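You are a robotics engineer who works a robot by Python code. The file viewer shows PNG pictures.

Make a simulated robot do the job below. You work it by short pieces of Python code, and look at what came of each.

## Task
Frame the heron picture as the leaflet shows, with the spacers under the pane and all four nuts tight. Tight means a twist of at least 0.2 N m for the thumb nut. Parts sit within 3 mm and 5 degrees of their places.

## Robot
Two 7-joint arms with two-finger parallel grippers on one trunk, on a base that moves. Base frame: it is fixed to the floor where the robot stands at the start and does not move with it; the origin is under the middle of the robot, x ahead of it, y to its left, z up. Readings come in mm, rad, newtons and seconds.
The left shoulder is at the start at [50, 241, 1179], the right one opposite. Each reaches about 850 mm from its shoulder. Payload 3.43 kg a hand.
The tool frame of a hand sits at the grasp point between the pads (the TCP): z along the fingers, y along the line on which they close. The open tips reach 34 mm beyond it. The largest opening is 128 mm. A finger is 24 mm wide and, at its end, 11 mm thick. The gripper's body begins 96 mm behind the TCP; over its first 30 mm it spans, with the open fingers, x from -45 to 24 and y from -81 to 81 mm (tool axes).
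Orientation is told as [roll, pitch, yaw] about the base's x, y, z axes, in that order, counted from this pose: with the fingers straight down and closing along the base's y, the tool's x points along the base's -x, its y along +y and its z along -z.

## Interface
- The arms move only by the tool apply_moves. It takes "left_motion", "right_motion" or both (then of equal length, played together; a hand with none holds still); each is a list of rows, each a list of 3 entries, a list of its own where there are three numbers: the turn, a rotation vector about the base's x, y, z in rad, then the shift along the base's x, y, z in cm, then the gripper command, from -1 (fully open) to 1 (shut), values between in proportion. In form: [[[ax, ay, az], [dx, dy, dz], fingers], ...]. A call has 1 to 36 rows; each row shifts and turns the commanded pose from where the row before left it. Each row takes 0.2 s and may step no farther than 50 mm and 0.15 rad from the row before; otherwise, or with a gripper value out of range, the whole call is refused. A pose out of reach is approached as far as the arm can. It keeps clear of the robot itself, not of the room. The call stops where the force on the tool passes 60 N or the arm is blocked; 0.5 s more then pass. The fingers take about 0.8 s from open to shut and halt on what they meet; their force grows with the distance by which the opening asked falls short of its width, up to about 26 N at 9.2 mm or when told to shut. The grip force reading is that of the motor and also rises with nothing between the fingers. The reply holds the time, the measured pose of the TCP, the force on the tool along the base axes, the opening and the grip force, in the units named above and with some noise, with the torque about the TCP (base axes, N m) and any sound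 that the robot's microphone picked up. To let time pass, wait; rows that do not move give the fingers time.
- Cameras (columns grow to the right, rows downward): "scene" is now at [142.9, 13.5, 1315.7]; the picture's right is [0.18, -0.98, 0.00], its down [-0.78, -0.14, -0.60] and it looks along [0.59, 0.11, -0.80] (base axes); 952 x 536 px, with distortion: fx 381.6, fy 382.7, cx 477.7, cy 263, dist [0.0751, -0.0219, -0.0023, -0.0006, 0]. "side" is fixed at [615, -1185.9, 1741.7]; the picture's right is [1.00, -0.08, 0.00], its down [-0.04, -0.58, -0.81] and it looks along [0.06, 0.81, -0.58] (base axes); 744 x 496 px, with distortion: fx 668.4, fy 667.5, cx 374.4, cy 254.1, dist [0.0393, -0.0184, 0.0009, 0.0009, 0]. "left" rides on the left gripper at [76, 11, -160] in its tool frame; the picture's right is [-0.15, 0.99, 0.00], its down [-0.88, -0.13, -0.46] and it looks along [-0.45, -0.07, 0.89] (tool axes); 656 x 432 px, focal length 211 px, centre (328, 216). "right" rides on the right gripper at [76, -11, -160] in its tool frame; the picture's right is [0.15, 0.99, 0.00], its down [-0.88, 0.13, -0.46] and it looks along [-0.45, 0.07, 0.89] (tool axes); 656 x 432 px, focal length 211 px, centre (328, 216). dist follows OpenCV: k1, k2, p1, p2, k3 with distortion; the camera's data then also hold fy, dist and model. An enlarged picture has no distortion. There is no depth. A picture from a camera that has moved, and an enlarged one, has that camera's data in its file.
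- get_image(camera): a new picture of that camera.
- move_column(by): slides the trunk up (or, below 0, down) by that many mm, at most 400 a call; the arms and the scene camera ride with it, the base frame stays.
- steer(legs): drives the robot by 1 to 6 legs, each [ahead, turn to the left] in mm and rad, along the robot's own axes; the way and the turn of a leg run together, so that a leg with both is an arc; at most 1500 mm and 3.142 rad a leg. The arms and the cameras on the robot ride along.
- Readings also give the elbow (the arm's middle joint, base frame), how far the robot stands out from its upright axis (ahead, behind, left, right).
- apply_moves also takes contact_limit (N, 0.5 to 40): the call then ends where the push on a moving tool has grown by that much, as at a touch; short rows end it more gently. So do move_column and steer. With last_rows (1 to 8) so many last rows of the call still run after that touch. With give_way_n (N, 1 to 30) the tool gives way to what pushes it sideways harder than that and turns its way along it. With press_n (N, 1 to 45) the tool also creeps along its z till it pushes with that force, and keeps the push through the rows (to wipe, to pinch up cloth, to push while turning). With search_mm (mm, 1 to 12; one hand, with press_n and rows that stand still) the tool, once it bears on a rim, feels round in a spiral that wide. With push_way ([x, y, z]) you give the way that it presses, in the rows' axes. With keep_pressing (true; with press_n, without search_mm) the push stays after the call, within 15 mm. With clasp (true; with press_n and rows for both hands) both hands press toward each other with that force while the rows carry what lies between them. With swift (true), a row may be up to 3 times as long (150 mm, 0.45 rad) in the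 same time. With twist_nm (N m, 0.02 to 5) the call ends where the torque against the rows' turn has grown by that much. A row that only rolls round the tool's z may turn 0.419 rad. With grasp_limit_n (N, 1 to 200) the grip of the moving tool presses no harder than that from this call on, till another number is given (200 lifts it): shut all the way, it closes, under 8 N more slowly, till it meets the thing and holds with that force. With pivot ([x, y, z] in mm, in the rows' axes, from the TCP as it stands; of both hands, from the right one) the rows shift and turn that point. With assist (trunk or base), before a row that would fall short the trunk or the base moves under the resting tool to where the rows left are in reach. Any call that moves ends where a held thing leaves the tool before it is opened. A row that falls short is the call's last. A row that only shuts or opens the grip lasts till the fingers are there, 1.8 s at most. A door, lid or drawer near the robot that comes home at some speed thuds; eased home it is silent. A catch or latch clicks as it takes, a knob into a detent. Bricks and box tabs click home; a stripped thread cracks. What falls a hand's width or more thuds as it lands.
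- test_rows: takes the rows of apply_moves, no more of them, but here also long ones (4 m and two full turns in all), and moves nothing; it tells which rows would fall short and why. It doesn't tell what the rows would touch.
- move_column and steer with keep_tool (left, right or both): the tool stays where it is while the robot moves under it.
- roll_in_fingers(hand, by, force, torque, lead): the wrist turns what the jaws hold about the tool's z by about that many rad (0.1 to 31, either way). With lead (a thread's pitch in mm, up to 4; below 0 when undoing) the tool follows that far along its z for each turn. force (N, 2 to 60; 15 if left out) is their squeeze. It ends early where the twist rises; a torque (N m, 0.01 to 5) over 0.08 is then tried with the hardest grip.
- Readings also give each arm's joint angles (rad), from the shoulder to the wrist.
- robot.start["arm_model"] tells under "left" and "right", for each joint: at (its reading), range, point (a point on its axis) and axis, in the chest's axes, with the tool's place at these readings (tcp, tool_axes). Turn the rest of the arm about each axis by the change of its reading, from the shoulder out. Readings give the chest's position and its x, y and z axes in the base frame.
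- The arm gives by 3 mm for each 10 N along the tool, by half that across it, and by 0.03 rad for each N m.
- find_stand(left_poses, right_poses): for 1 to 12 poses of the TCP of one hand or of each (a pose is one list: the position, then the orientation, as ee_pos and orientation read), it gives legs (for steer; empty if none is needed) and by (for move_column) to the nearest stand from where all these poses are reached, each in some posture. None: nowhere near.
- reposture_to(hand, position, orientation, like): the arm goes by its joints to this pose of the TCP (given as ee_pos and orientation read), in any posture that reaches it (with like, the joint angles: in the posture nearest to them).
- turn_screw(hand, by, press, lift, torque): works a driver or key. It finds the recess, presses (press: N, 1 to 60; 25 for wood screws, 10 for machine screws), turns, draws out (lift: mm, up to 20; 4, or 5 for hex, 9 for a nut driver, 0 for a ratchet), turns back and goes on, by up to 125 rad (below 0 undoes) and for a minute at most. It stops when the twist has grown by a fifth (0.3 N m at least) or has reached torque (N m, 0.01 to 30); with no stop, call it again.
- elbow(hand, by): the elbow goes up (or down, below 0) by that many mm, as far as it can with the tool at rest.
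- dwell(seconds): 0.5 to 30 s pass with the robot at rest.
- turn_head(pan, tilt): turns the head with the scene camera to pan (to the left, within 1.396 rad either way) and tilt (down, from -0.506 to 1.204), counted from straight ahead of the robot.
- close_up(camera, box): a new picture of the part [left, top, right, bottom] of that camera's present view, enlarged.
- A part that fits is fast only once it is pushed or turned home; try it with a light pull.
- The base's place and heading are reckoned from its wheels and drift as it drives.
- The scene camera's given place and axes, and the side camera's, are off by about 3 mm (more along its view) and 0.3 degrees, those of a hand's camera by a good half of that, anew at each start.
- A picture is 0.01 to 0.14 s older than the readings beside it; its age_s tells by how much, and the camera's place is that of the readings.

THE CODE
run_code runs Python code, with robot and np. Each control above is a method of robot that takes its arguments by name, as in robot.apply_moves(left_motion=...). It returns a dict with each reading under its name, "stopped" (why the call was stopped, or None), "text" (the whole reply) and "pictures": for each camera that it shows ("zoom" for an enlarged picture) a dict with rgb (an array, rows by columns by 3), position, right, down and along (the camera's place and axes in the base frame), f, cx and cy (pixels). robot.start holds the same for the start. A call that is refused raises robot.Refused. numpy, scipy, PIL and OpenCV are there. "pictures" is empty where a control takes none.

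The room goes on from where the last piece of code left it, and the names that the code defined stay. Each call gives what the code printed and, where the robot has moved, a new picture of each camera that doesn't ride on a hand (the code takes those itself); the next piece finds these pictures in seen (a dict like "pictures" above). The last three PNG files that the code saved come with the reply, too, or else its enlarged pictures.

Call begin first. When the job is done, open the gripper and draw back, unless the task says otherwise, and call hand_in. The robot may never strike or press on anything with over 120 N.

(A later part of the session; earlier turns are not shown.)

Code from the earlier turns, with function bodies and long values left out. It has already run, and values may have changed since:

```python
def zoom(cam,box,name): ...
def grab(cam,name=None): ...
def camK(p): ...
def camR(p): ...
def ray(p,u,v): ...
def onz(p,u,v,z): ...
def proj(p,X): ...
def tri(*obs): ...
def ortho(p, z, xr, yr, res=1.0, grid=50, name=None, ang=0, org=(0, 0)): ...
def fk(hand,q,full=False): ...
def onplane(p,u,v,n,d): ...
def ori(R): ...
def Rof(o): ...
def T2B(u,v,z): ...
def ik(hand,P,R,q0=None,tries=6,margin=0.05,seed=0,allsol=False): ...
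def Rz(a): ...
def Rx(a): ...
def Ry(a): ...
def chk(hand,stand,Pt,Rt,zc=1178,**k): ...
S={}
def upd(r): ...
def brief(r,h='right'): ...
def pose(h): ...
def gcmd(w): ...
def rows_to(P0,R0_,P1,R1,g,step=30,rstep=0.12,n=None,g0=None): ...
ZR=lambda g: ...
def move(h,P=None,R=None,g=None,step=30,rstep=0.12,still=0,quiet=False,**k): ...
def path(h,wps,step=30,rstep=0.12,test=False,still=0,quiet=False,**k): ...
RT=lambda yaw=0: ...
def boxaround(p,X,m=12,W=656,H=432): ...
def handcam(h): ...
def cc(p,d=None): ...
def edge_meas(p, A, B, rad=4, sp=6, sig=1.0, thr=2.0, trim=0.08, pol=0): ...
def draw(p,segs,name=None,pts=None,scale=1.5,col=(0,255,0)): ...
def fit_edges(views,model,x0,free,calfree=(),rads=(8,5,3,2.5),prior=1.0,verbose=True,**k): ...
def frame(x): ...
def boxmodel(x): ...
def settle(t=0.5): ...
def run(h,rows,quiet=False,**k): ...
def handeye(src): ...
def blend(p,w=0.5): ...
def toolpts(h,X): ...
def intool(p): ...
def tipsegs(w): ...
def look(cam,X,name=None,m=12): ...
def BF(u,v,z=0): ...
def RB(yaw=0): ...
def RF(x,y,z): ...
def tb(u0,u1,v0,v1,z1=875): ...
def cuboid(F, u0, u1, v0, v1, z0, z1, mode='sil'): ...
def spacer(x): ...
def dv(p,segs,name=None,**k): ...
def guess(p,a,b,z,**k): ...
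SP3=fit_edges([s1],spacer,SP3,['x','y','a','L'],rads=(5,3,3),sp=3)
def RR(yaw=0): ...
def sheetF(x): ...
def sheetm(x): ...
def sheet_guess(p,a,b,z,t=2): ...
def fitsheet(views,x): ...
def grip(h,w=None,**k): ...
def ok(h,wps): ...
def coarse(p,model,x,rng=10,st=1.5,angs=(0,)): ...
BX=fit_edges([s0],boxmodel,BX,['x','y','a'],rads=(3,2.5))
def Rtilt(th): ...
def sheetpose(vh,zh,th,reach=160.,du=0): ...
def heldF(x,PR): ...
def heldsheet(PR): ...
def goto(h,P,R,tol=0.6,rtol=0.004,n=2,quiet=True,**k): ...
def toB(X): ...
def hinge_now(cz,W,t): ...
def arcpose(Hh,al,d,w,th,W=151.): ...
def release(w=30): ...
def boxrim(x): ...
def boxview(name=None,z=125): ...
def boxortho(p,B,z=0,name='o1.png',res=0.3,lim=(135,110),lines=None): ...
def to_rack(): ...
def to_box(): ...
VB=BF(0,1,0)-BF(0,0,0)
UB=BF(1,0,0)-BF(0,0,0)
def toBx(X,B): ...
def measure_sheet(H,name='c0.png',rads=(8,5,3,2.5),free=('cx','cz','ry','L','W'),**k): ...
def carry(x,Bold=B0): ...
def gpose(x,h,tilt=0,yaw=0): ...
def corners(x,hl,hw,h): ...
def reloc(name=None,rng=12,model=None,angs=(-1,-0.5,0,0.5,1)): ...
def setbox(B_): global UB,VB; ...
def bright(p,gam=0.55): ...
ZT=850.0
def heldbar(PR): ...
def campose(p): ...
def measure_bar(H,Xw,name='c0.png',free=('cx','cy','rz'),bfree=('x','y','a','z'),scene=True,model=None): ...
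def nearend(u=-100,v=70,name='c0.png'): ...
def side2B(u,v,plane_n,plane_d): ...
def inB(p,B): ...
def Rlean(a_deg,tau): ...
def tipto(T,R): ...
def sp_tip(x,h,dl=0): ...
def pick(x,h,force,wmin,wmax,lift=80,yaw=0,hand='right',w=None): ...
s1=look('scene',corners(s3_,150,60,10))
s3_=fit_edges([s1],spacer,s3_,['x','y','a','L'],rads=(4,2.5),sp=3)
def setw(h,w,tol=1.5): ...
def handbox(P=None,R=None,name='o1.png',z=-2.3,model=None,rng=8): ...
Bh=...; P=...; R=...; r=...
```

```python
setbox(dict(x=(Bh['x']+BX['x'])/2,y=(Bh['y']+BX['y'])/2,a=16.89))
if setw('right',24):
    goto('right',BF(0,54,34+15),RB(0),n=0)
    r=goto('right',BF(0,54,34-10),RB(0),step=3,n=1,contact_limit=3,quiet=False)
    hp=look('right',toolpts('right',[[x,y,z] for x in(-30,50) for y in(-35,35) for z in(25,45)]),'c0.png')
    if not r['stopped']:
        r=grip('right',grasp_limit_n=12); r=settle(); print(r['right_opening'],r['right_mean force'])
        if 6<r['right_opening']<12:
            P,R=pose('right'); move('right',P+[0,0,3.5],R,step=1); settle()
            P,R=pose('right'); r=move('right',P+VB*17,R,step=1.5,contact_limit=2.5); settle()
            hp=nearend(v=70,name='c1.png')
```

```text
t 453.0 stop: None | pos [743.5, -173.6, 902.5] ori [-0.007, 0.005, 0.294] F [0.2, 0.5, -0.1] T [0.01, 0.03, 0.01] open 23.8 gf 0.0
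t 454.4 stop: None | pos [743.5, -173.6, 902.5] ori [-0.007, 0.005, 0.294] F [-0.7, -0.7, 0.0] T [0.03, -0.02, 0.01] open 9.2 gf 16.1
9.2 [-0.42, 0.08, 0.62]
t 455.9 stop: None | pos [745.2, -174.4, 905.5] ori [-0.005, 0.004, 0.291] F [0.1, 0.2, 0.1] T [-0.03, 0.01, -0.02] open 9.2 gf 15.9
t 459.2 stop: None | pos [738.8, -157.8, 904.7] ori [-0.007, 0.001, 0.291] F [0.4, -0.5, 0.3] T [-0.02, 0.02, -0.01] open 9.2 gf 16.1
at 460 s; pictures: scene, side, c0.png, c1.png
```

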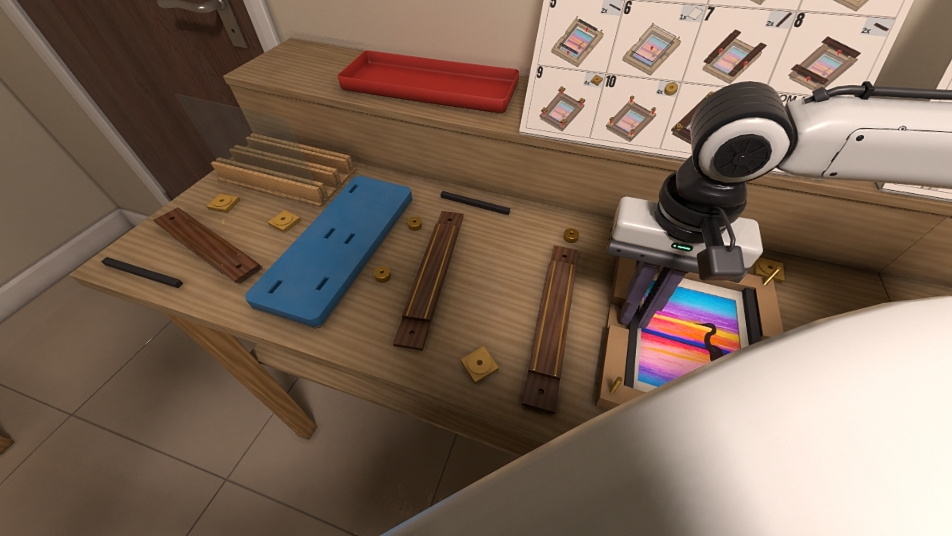

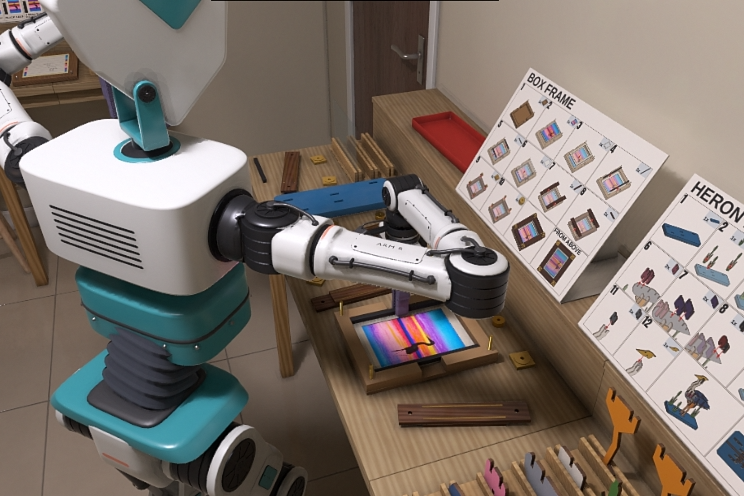

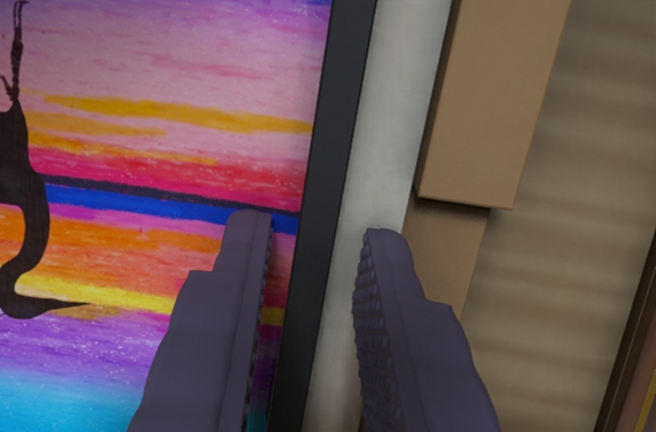

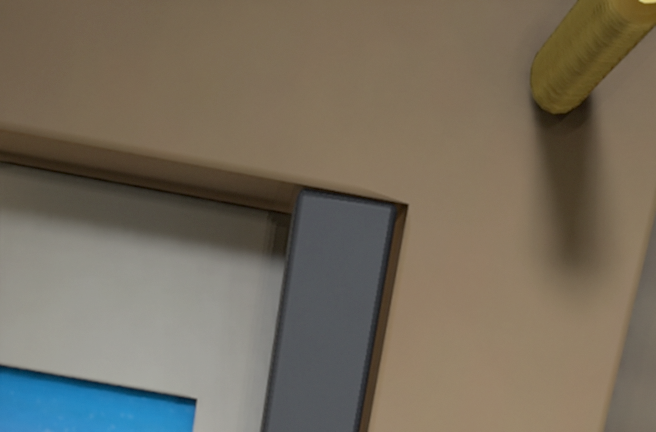

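```python
P,R=pose('right')
r=move('right',P+VB*0.6+UB*0.5+[0,0,-6],R,step=0.6,contact_limit=2.5); r=settle(); print(toB(r['right_ee_pos']))
setw('right',18)
P,R=pose('right'); move('right',P+[0,0,1.5],R,quiet=True); settle(); P,R=pose('right')
r=move('right',P+VB*7,R,step=0.5,contact_limit=2); r=settle(); print(toB(r['right_ee_pos']),r['right_mean force'])
P,R=pose('right'); move('right',P-VB*4,R,quiet=True); settle(); move('right',P-VB*4+[0,0,40],R,step=6,quiet=True)
move('right',BF(30,20,120),RB(0),quiet=True); setw('right',127)
Bh,hb=handbox(rng=0)
```

```text
>> ["stopped in row 10 (right hand): the force on the tool changed by as much as was asked; the commanded pose now lies on the row's line, as far along as the tool got"]
t 462.2 stop: stopped in row 10 (right hand): the force on the tool changed by as much as was asked; the commanded pose now lies on the row's line, as far along as the tool got | pos [739.2, -155.7, 902.5] ori [-0.004, 0.004, 0.291] F [0.0, -0.6, 0.6] T [-0.05, 0.02, -0.08] open 9.2 gf 15.5
[ 2.11 72.88 24.1 ]
  >> ["stopped in row 11 (right hand): the force on the tool changed by as much as was asked; the commanded pose now lies on the row's line, as far along as the tool got"]
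t 466.9 stop: stopped in row 11 (right hand): the force on the tool changed by as much as was asked; the commanded pose now lies on the row's line, as far along as the tool got | pos [738.3, -151.2, 902.5] ori [-0.008, 0.004, 0.292] F [0.4, -0.3, -0.2] T [-0.05, -0.02, 0.02] open 18.5 gf 0.7
[ 2.56 77.44 24.1 ] [0.24, -0.93, -0.1]
{'x': np.float64(758.72), 'y': np.float64(-226.36), 'a': np.float64(16.86), 'z': np.float64(877.84)} n 320 med [0.16] {}
at 474 s; pictures: scene, side, o1.png
```

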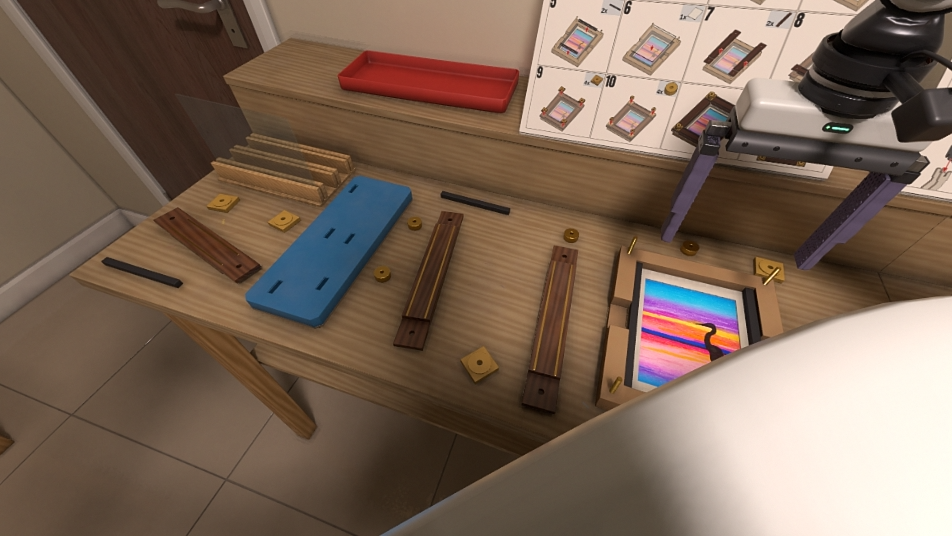

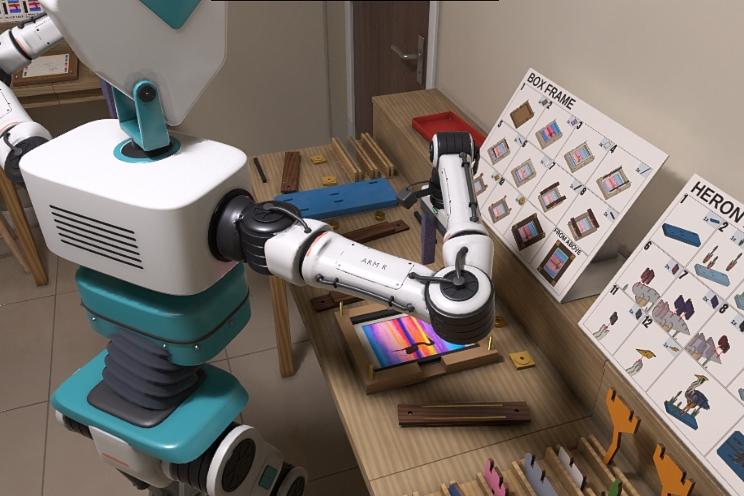

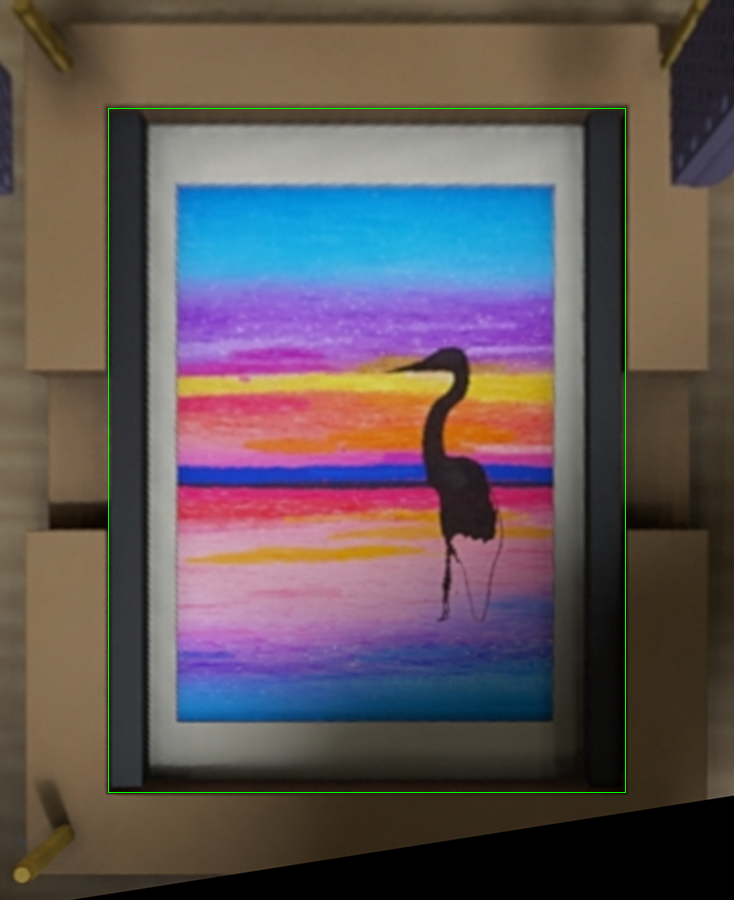

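```python
setbox(Bh)
s1=look('scene',corners(s3_,100,50,10)); s3_['L']=132
s3_=fit_edges([s1],spacer,s3_,['x','y','a','L'],rads=(8,4,2.5),sp=3); dv(s1,spacer(s3_),'c1.png',scale=1)
tau=np.radians(14); R=Rlean(s3_['a'],tau)
wps=[(BF(60,200,150),R),(tipto(sp_tip(s3_,50),R),R),(tipto(sp_tip(s3_,4),R),R)]
if setw('right',18) and ok('right',wps):
    path('right',wps[:1],quiet=True); goto('right',*wps[1],step=15,n=1,quiet=False); print(S['right_joint angles'])
    hp=bright(look('right',corners(s3_,80,40,10)),0.7)
    s3h=fit_edges([hp],spacer,s3_,['x','y','a','L'],rads=(6,3,2.5),sp=3,thr=1.2); dv(hp,spacer(s3h),'c0.png')
    print(toB([s3h['x'],s3h['y'],ZT]))
    look('side',np.array([BF(u,v,z) for u in(120,300) for v in(300,400) for z in(-28,220)]),'c2.png')
```

```text
{'x': np.float64(822.94), 'y': np.float64(169.29), 'a': np.float64(104.79), 'L': np.float64(132.73)} n 148 med [0.27] {}
t 483.7 stop: None | pos [814.8, 168.9, 933.2] ori [-0.24, -0.005, 1.825] F [-0.2, 0.6, 0.4] T [0.02, 0.01, 0.0] open 18.4 gf 0.0
[1.536, 0.513, -1.52, 1.147, 1.292, -1.553, -0.122]
{'x': np.float64(822.91), 'y': np.float64(168.41), 'a': np.float64(104.96), 'L': np.float64(132.36)} n 123 med [0.2] {}
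[175.93 359.18 -28.4 ]
at 484 s; pictures: scene, side, c1.png, c0.png, c2.png
```

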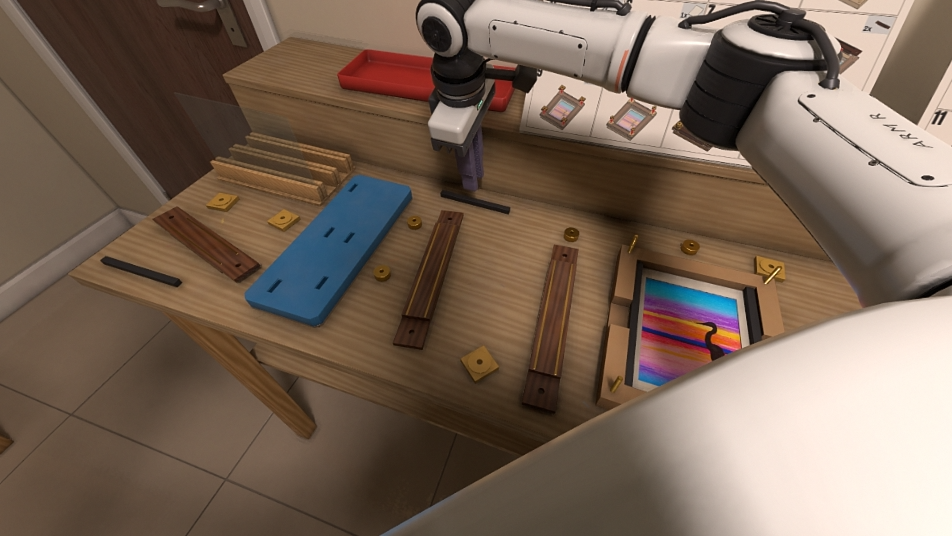

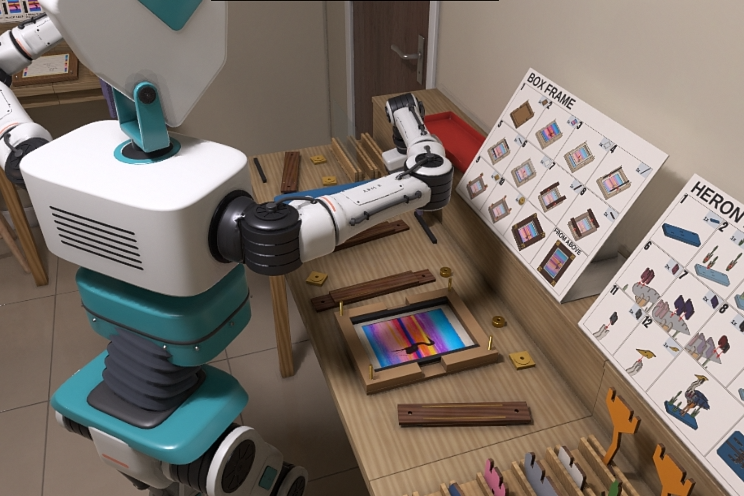

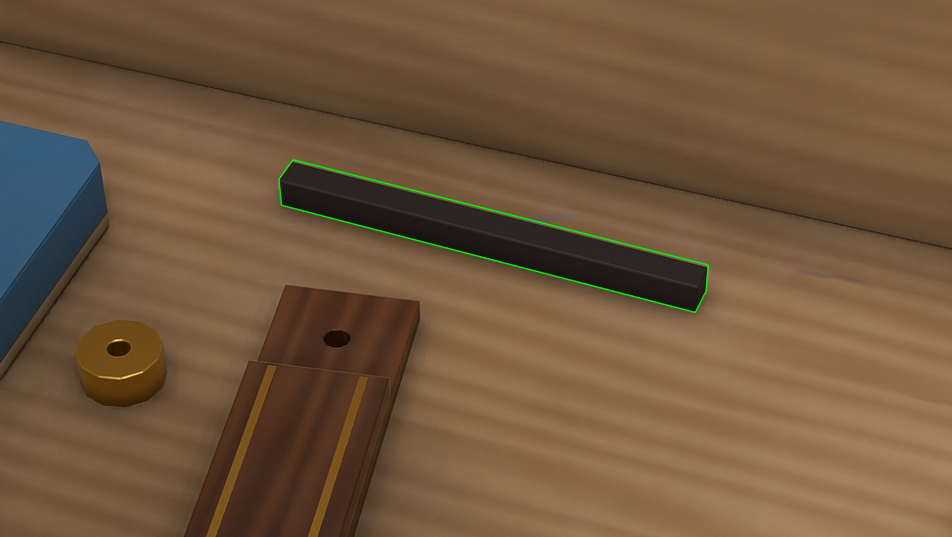

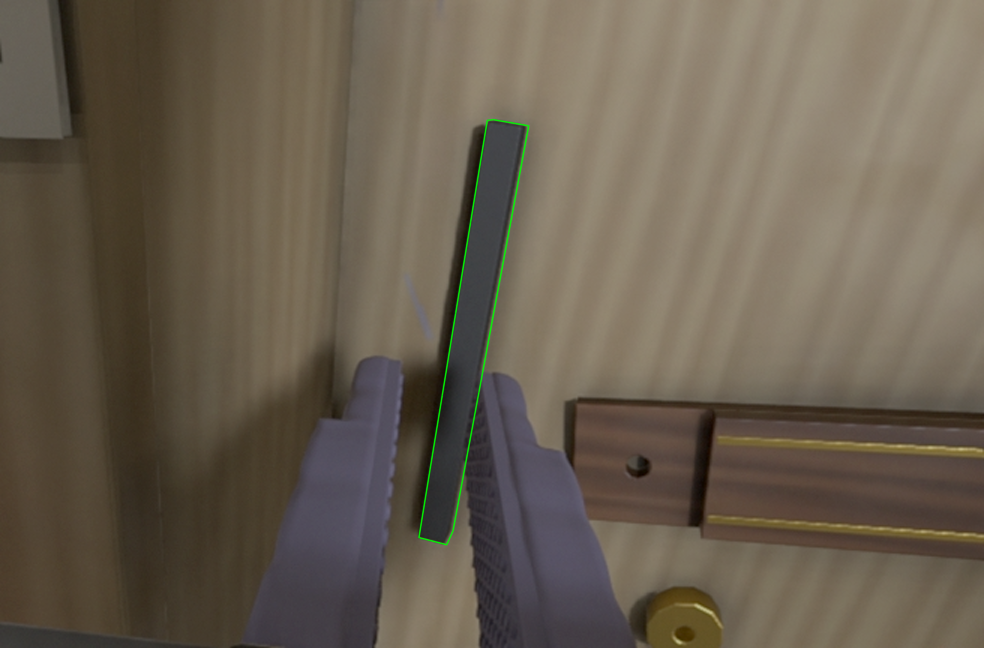

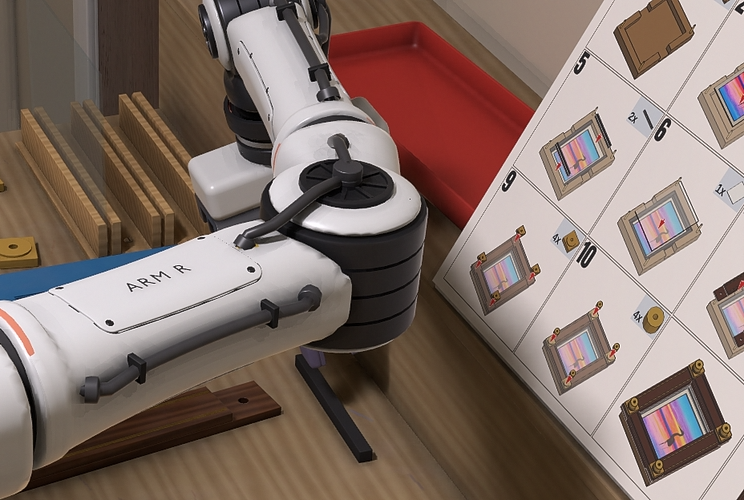

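```python
R=Rlean(s3h['a'],tau)
r=goto('right',tipto(sp_tip(s3h,17),R),R,step=3,n=1,contact_limit=3,quiet=False)
if not r['stopped']:
    r=move('right',tipto(sp_tip(s3h,1),R),R,step=0.8,contact_limit=2.5); r=settle(); P,Rc=pose('right'); hh=(P+Rc[:,2]*34)[2]-ZT; print('tip h',hh,r['right_mean force'])
    if hh<7.5:
        setw('right',13.5); P,Rc=pose('right')
        r=move('right',P+[0,0,-2],Rc,step=0.5,contact_limit=2.5,quiet=True); r=settle(); P,Rc=pose('right'); print('tip h',(P+Rc[:,2]*34)[2]-ZT)
        r=grip('right',grasp_limit_n=6); r=settle(1); print(r['right_mean force'],r['right_opening'],r['right_gripper_force'])
        P,Rc=pose('right'); r=move('right',P+[0,0,8],Rc,step=1.5); r=settle(1.5); print(r['right_mean force'],r['right_opening'],r['right_gripper_force'])
hp=bright(look('right',toolpts('right',[[x,y,z] for x in(-30,70) for y in(-25,25) for z in(25,45)]),'c0.png'),0.7)
look('side',toolpts('right',[[x,y,z] for x in(-40,70) for y in(-20,20) for z in(10,40)]),'c2.png');
```

```text
t 488.2 stop: None | pos [814.8, 166.4, 899.9] ori [-0.249, -0.003, 1.835] F [-0.1, 0.2, -0.1] T [0.0, 0.0, 0.0] open 18.4 gf 0.1
  >> ["stopped in row 19 (right hand): the force on the tool changed by as much as was asked; the commanded pose now lies on the row's line, as far along as the tool got"]
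t 492.5 stop: stopped in row 19 (right hand): the force on the tool changed by as much as was asked; the commanded pose now lies on the row's line, as far along as the tool got | pos [815.6, 166.4, 887.4] ori [-0.242, -0.002, 1.828] F [-0.2, -0.3, 1.3] T [-0.02, 0.02, -0.02] open 18.4 gf 0.0
tip h 4.390804692313054 [-0.15, -0.24, 0.05]
tip h 4.890804692313054
t 495.8 stop: None | pos [814.5, 166.8, 887.7] ori [-0.241, -0.002, 1.828] F [-0.8, -0.5, 2.0] T [-0.03, -0.03, -0.03] open 10.2 gf 10.3
[0.14, 0.35, 2.35] 10.2 10.2
t 498.4 stop: None | pos [815.7, 167.1, 893.8] ori [-0.242, -0.002, 1.828] F [-0.6, 0.4, 0.3] T [0.01, 0.0, 0.0] open 9.7 gf 7.5
[-0.04, -0.16, -0.06] 9.7 8.3
at 500 s; pictures: scene, side, c0.png, c2.png
```

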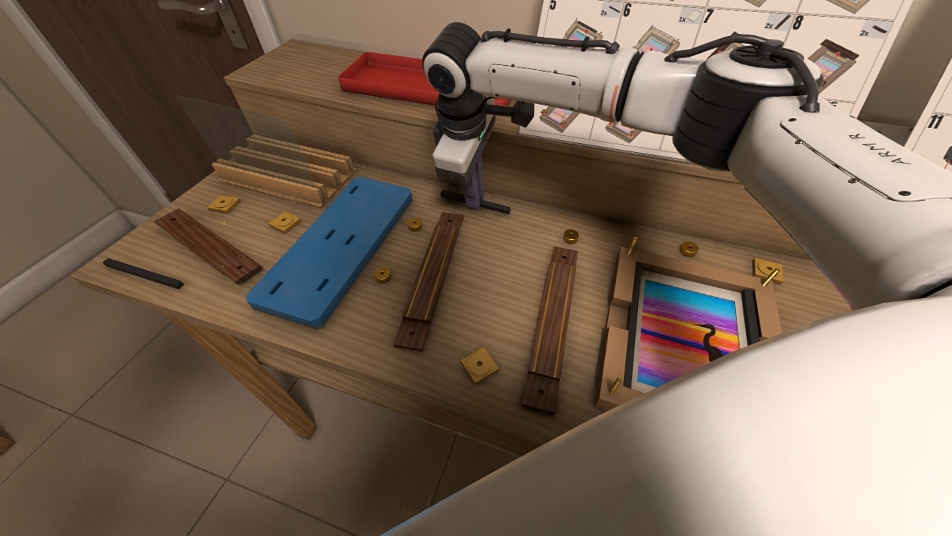

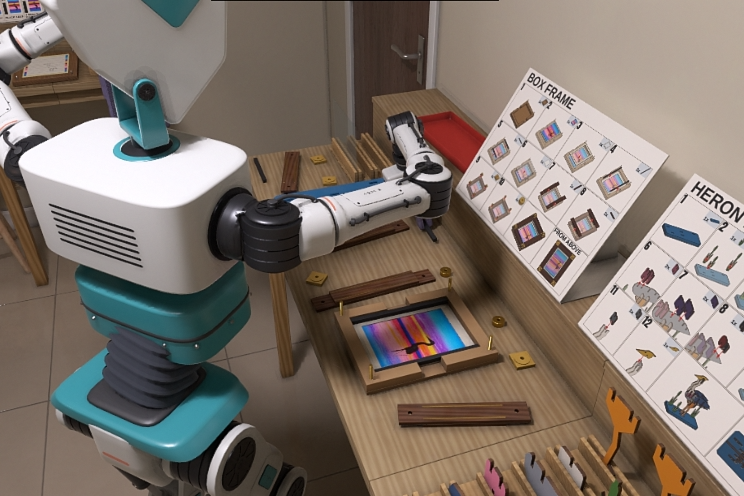

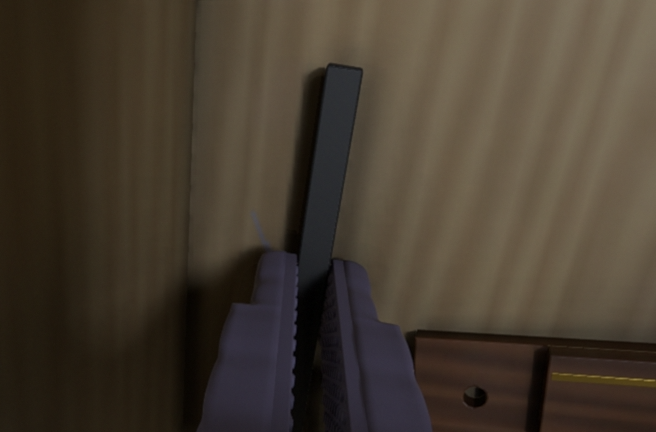

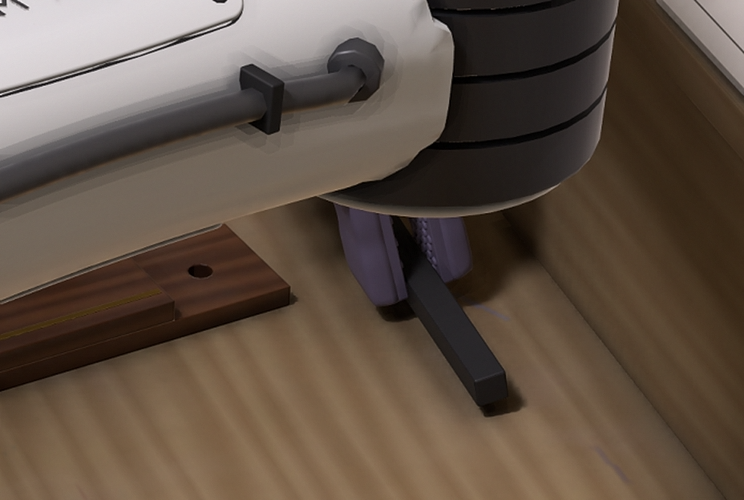

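```python
P,Rc=pose('right'); R=RB(np.pi/2)
wps=[(P+[0,0,85]-UB*10,Rc),(BF(82.5,200,39+55),R),(BF(82.5,0,39+55),R),(BF(82.5,0,39+4),R)]
if ok('right',wps+[(BF(82.5,0,26),R),(BF(55,0,26),R)]):
    r=path('right',wps[:3],step=10,rstep=0.07); goto('right',*wps[3],step=6,n=1,quiet=False)
    HB=dict(cx=0,cy=0.6,cz=34,rx=0,ry=0,rz=-0.4,L=132.3)
    XW=np.array([BF(u,v,0) for u in(20,128) for v in(70,-103)])
    HB,Bh,e=measure_bar(HB,XW,free=('cy','rz'))
    hp=nearend(u=85,v=-66,name='c1.png')
```

```text
t 510.1 stop: None | pos [836.8, -203.9, 971.4] ori [-0.002, 0.004, 1.868] F [-0.2, -0.2, 0.0] T [-0.04, 0.01, -0.01] open 9.7 gf 7.7
t 513.5 stop: None | pos [836.7, -202.7, 920.5] ori [0.001, 0.005, 1.86] F [-0.1, 0.9, -0.1] T [0.03, 0.02, 0.0] open 9.7 gf 7.8
{'cy': np.float64(0.72), 'rz': np.float64(-0.27)} n 43 med [0.2] {}
{'x': np.float64(758.73), 'y': np.float64(-228.34), 'a': np.float64(16.94), 'z': np.float64(877.98)} n 250 med [0.31] {}
hand: ends [array([81.5 , 67.93,  3.36]), array([ 81.4 , -64.37,   4.07])] mid [81.45  1.78  3.72]
at 513 s; pictures: scene, side, c0.png, c1.png
```

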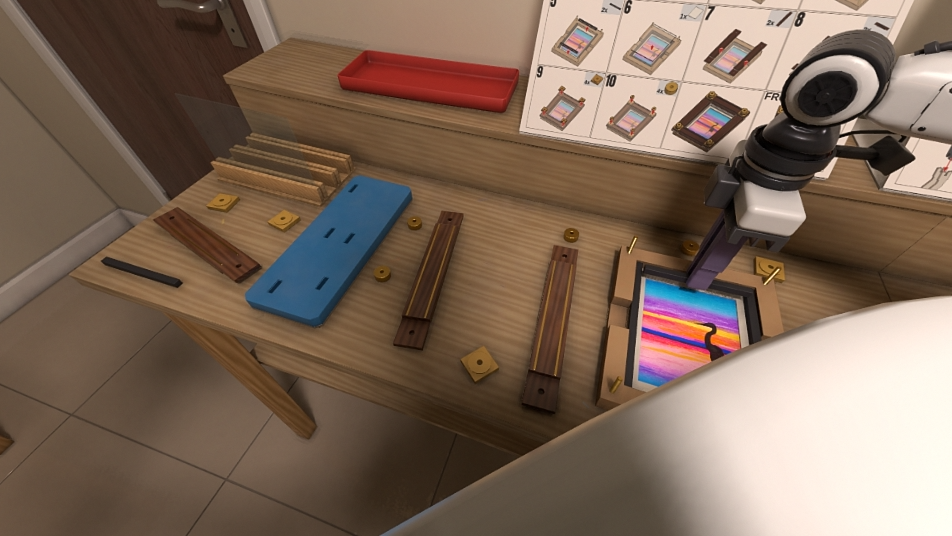

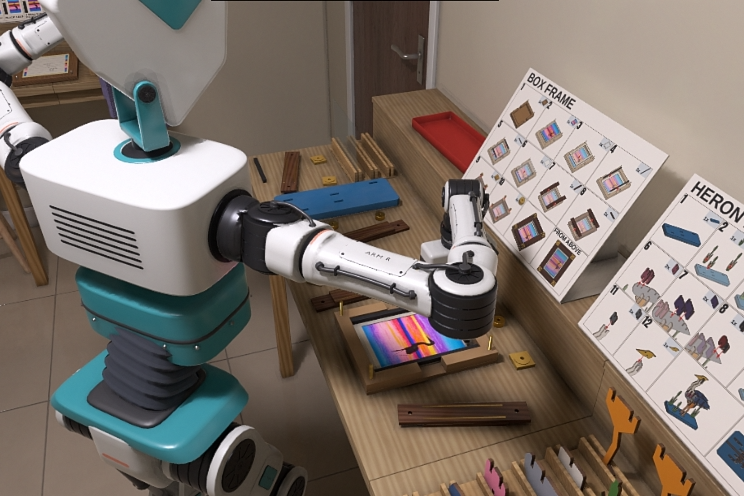

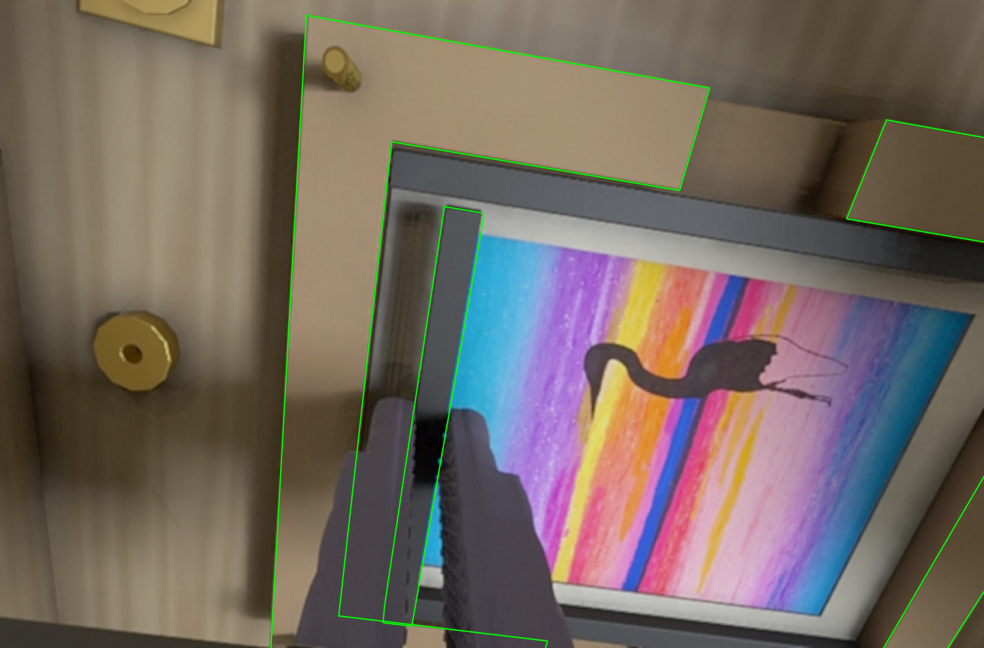

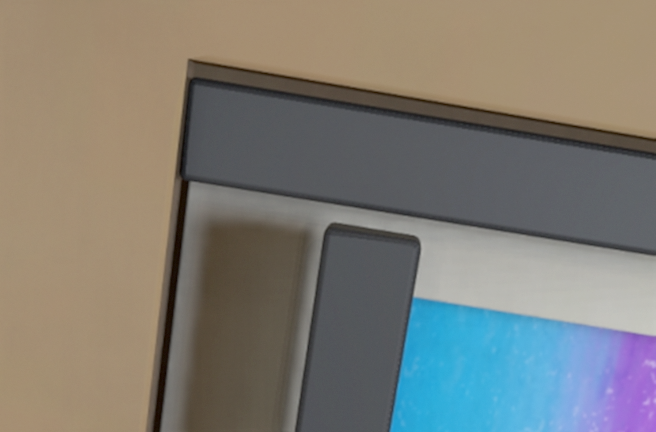

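```python
P,R=pose('right')
r=move('right',P-VB*0.9+UB*1.0+[0,0,-4],R,step=1); settle()
hp=nearend(u=85,v=-66,name='c0.png')
P,R=pose('right')
r=move('right',P+[0,0,-6.5],R,step=0.8,contact_limit=1.8); r=settle(0.8); print(toB(r['right_ee_pos']),r['right_mean force'],r['right_wrist_torque'])
hp=nearend(u=85,v=-66,name='c1.png')
look('scene',np.array([BF(u,v,0) for u in(60,110) for v in(-80,80)]),'c2.png');
```

```text
t 514.6 stop: None | pos [837.6, -202.8, 917.4] ori [0.001, 0.005, 1.86] F [0.0, 0.4, 0.3] T [-0.02, 0.04, -0.03] open 9.6 gf 7.5
t 517.2 stop: None | pos [837.6, -204.1, 911.8] ori [0.001, 0.002, 1.861] F [-1.4, -0.5, 1.7] T [0.1, 0.04, 0.0] open 9.6 gf 7.7
[81.98 -1.48 33.2 ] [0.31, -0.65, 1.3] [0.07, 0.01, 0.03]
at 518 s; pictures: scene, side, c0.png, c1.png, c2.png
```

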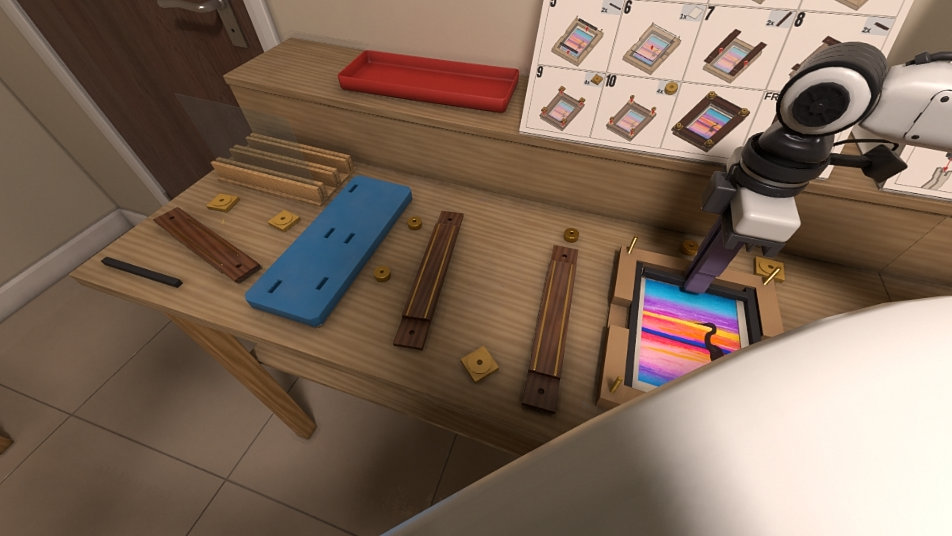

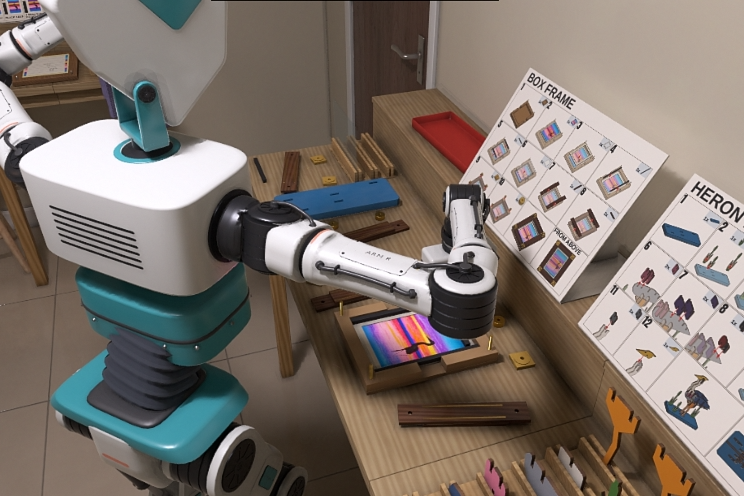

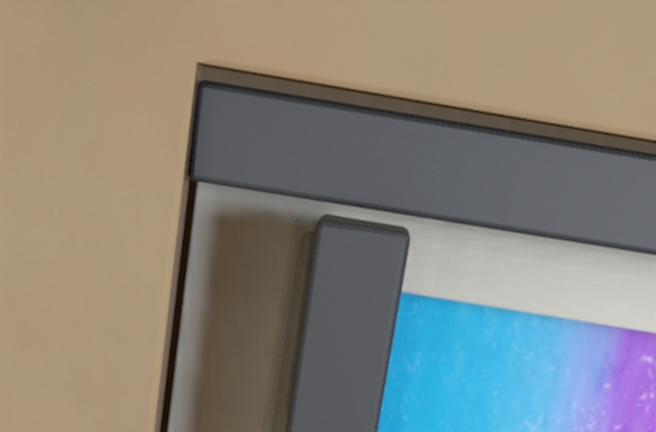

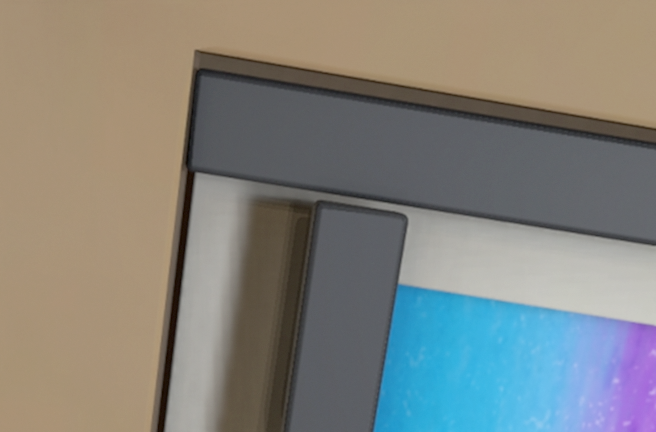

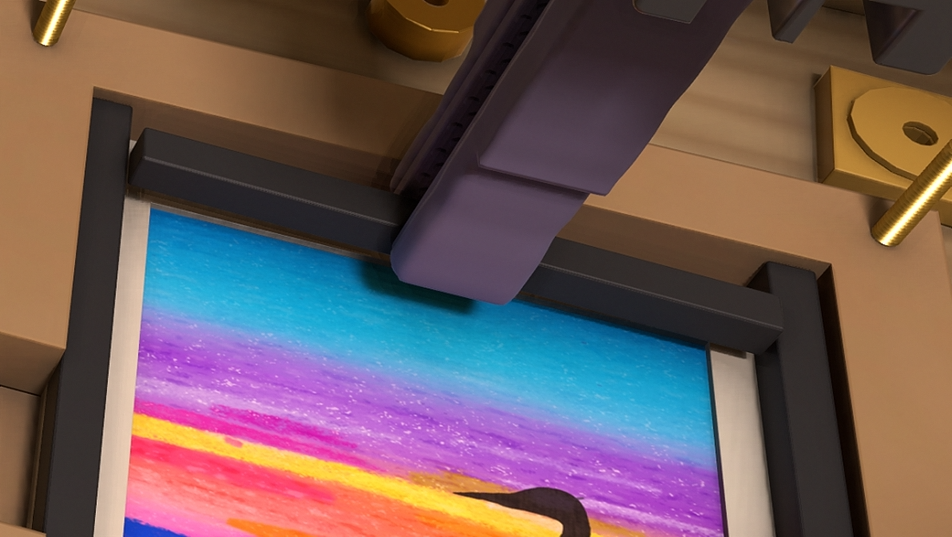

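```python
P,R=pose('right')
r=move('right',P-VB*0.9,R,step=0.3); r=settle(0.8); print(toB(r['right_ee_pos']),r['right_mean force'],r['right_wrist_torque'])
hp=nearend(u=85,v=-66,name='c0.png')
if abs(r['right_mean force'][2])<0.8:
    P,R=pose('right')
    r=move('right',P+[0,0,-10],R,step=0.7,contact_limit=2.2); r=settle(0.8); print(toB(r['right_ee_pos']),r['right_mean force'],r['right_wrist_torque'])
hp=nearend(u=85,v=-66,name='c1.png')
look('scene',np.array([BF(u,v,0) for u in(60,110) for v in(-80,80)]),'c2.png');
```

```text
t 519.0 stop: None | pos [838.5, -203.8, 911.5] ori [0.001, 0.003, 1.863] F [-0.7, -0.5, 1.6] T [0.07, 0.03, 0.04] open 9.6 gf 7.4
[82.87 -1.65 33.3 ] [-0.1, -0.48, 1.04] [0.03, 0.01, 0.04]
at 520 s; pictures: scene, side, c0.png, c1.png, c2.png
```

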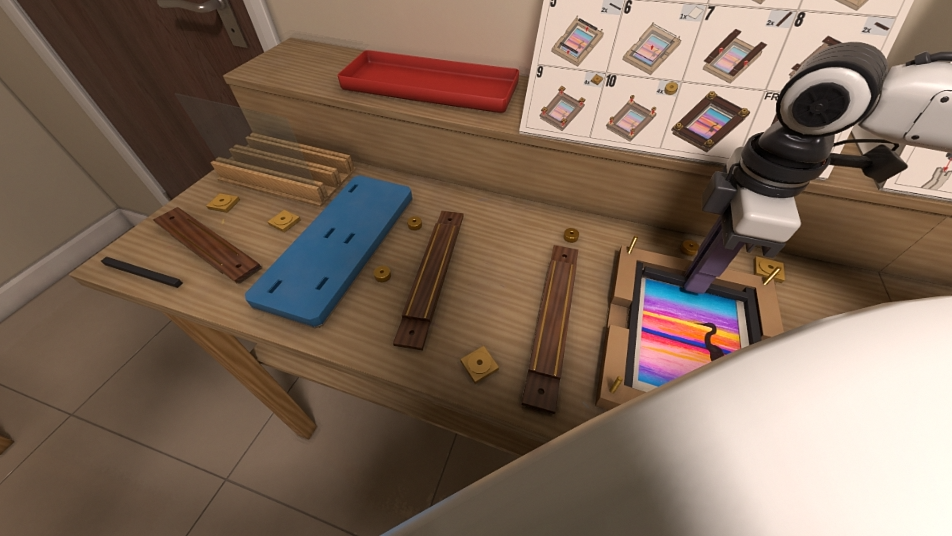

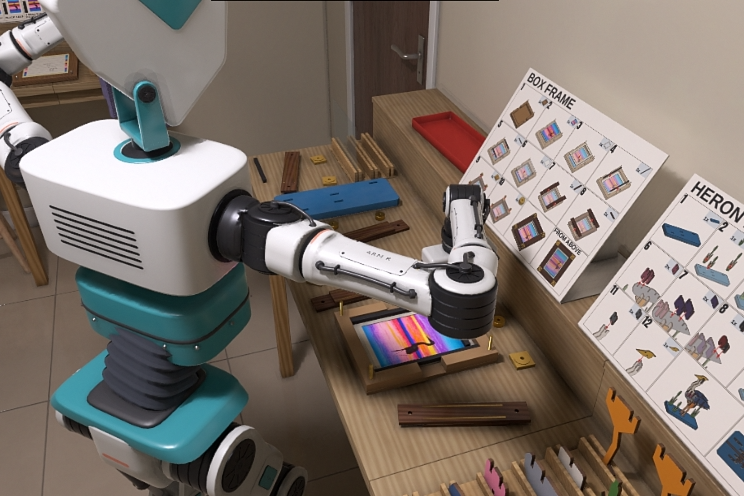

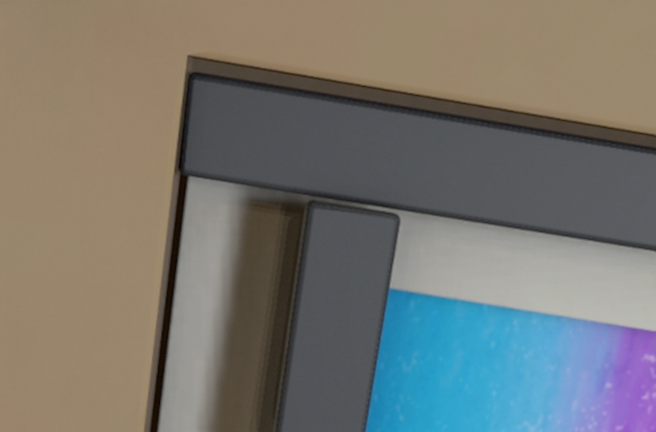

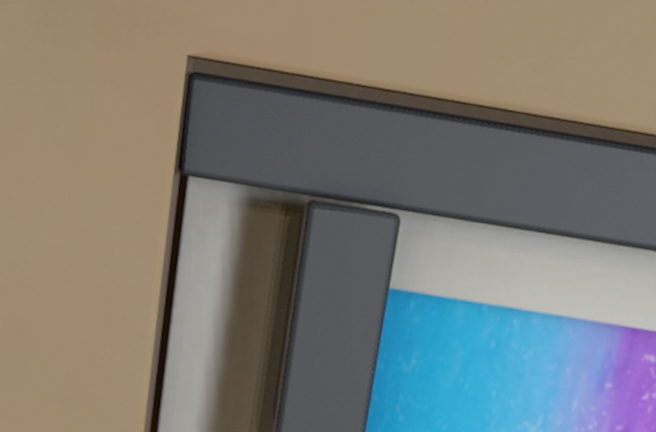

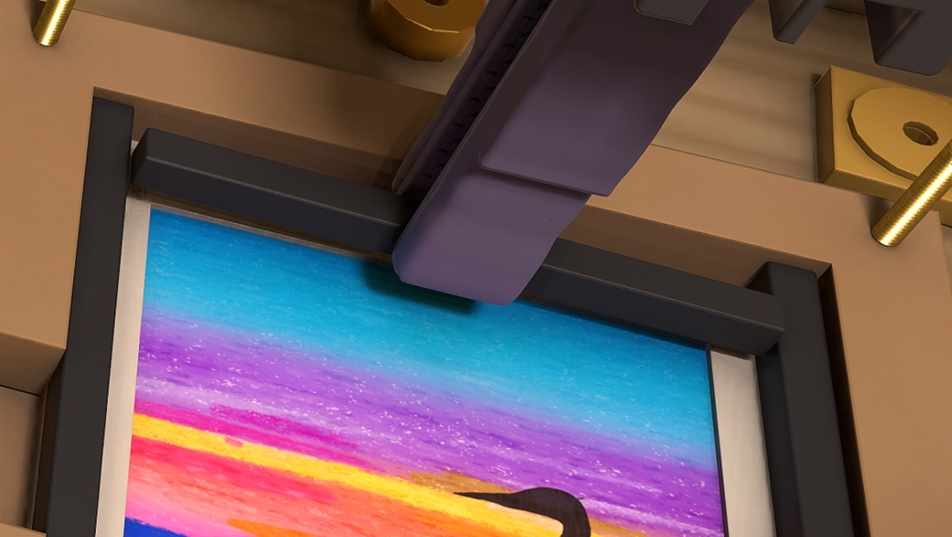

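```python
P,R=pose('right')
r=move('right',P+[0,0,3.5],R,step=0.7); r=settle(0.8); print(toB(r['right_ee_pos']),r['right_mean force'],r['right_wrist_torque'])
P,R=pose('right')
r=move('right',P-VB*1.8,R,step=0.3,contact_limit=1.6); r=settle(0.8); print(toB(r['right_ee_pos']),r['right_mean force'],r['right_wrist_torque'])
hp=nearend(u=85,v=-66,name='c0.png')
look('scene',np.array([BF(u,v,0) for u in(70,105) for v in(50,80)]),'c1.png');
look('side',np.array([BF(u,v,0) for u in(60,105) for v in(30,80)]),'c2.png');
```

```text
t 521.0 stop: None | pos [838.1, -204.0, 914.4] ori [0.0, 0.004, 1.862] F [-1.1, 0.1, -0.6] T [0.01, 0.0, -0.01] open 9.6 gf 7.1
[82.55 -1.66 36.  ] [0.14, -0.48, 0.0] [0.03, -0.02, 0.0]
t 523.2 stop: None | pos [839.7, -204.6, 913.7] ori [0.0, 0.004, 1.862] F [-0.7, 0.4, -0.2] T [0.02, 0.02, -0.03] open 9.6 gf 7.8
[83.81 -2.67 35.3 ] [-0.5, 0.96, -0.1] [0.05, 0.01, -0.01]
at 524 s; pictures: scene, side, c0.png, c1.png, c2.png
```

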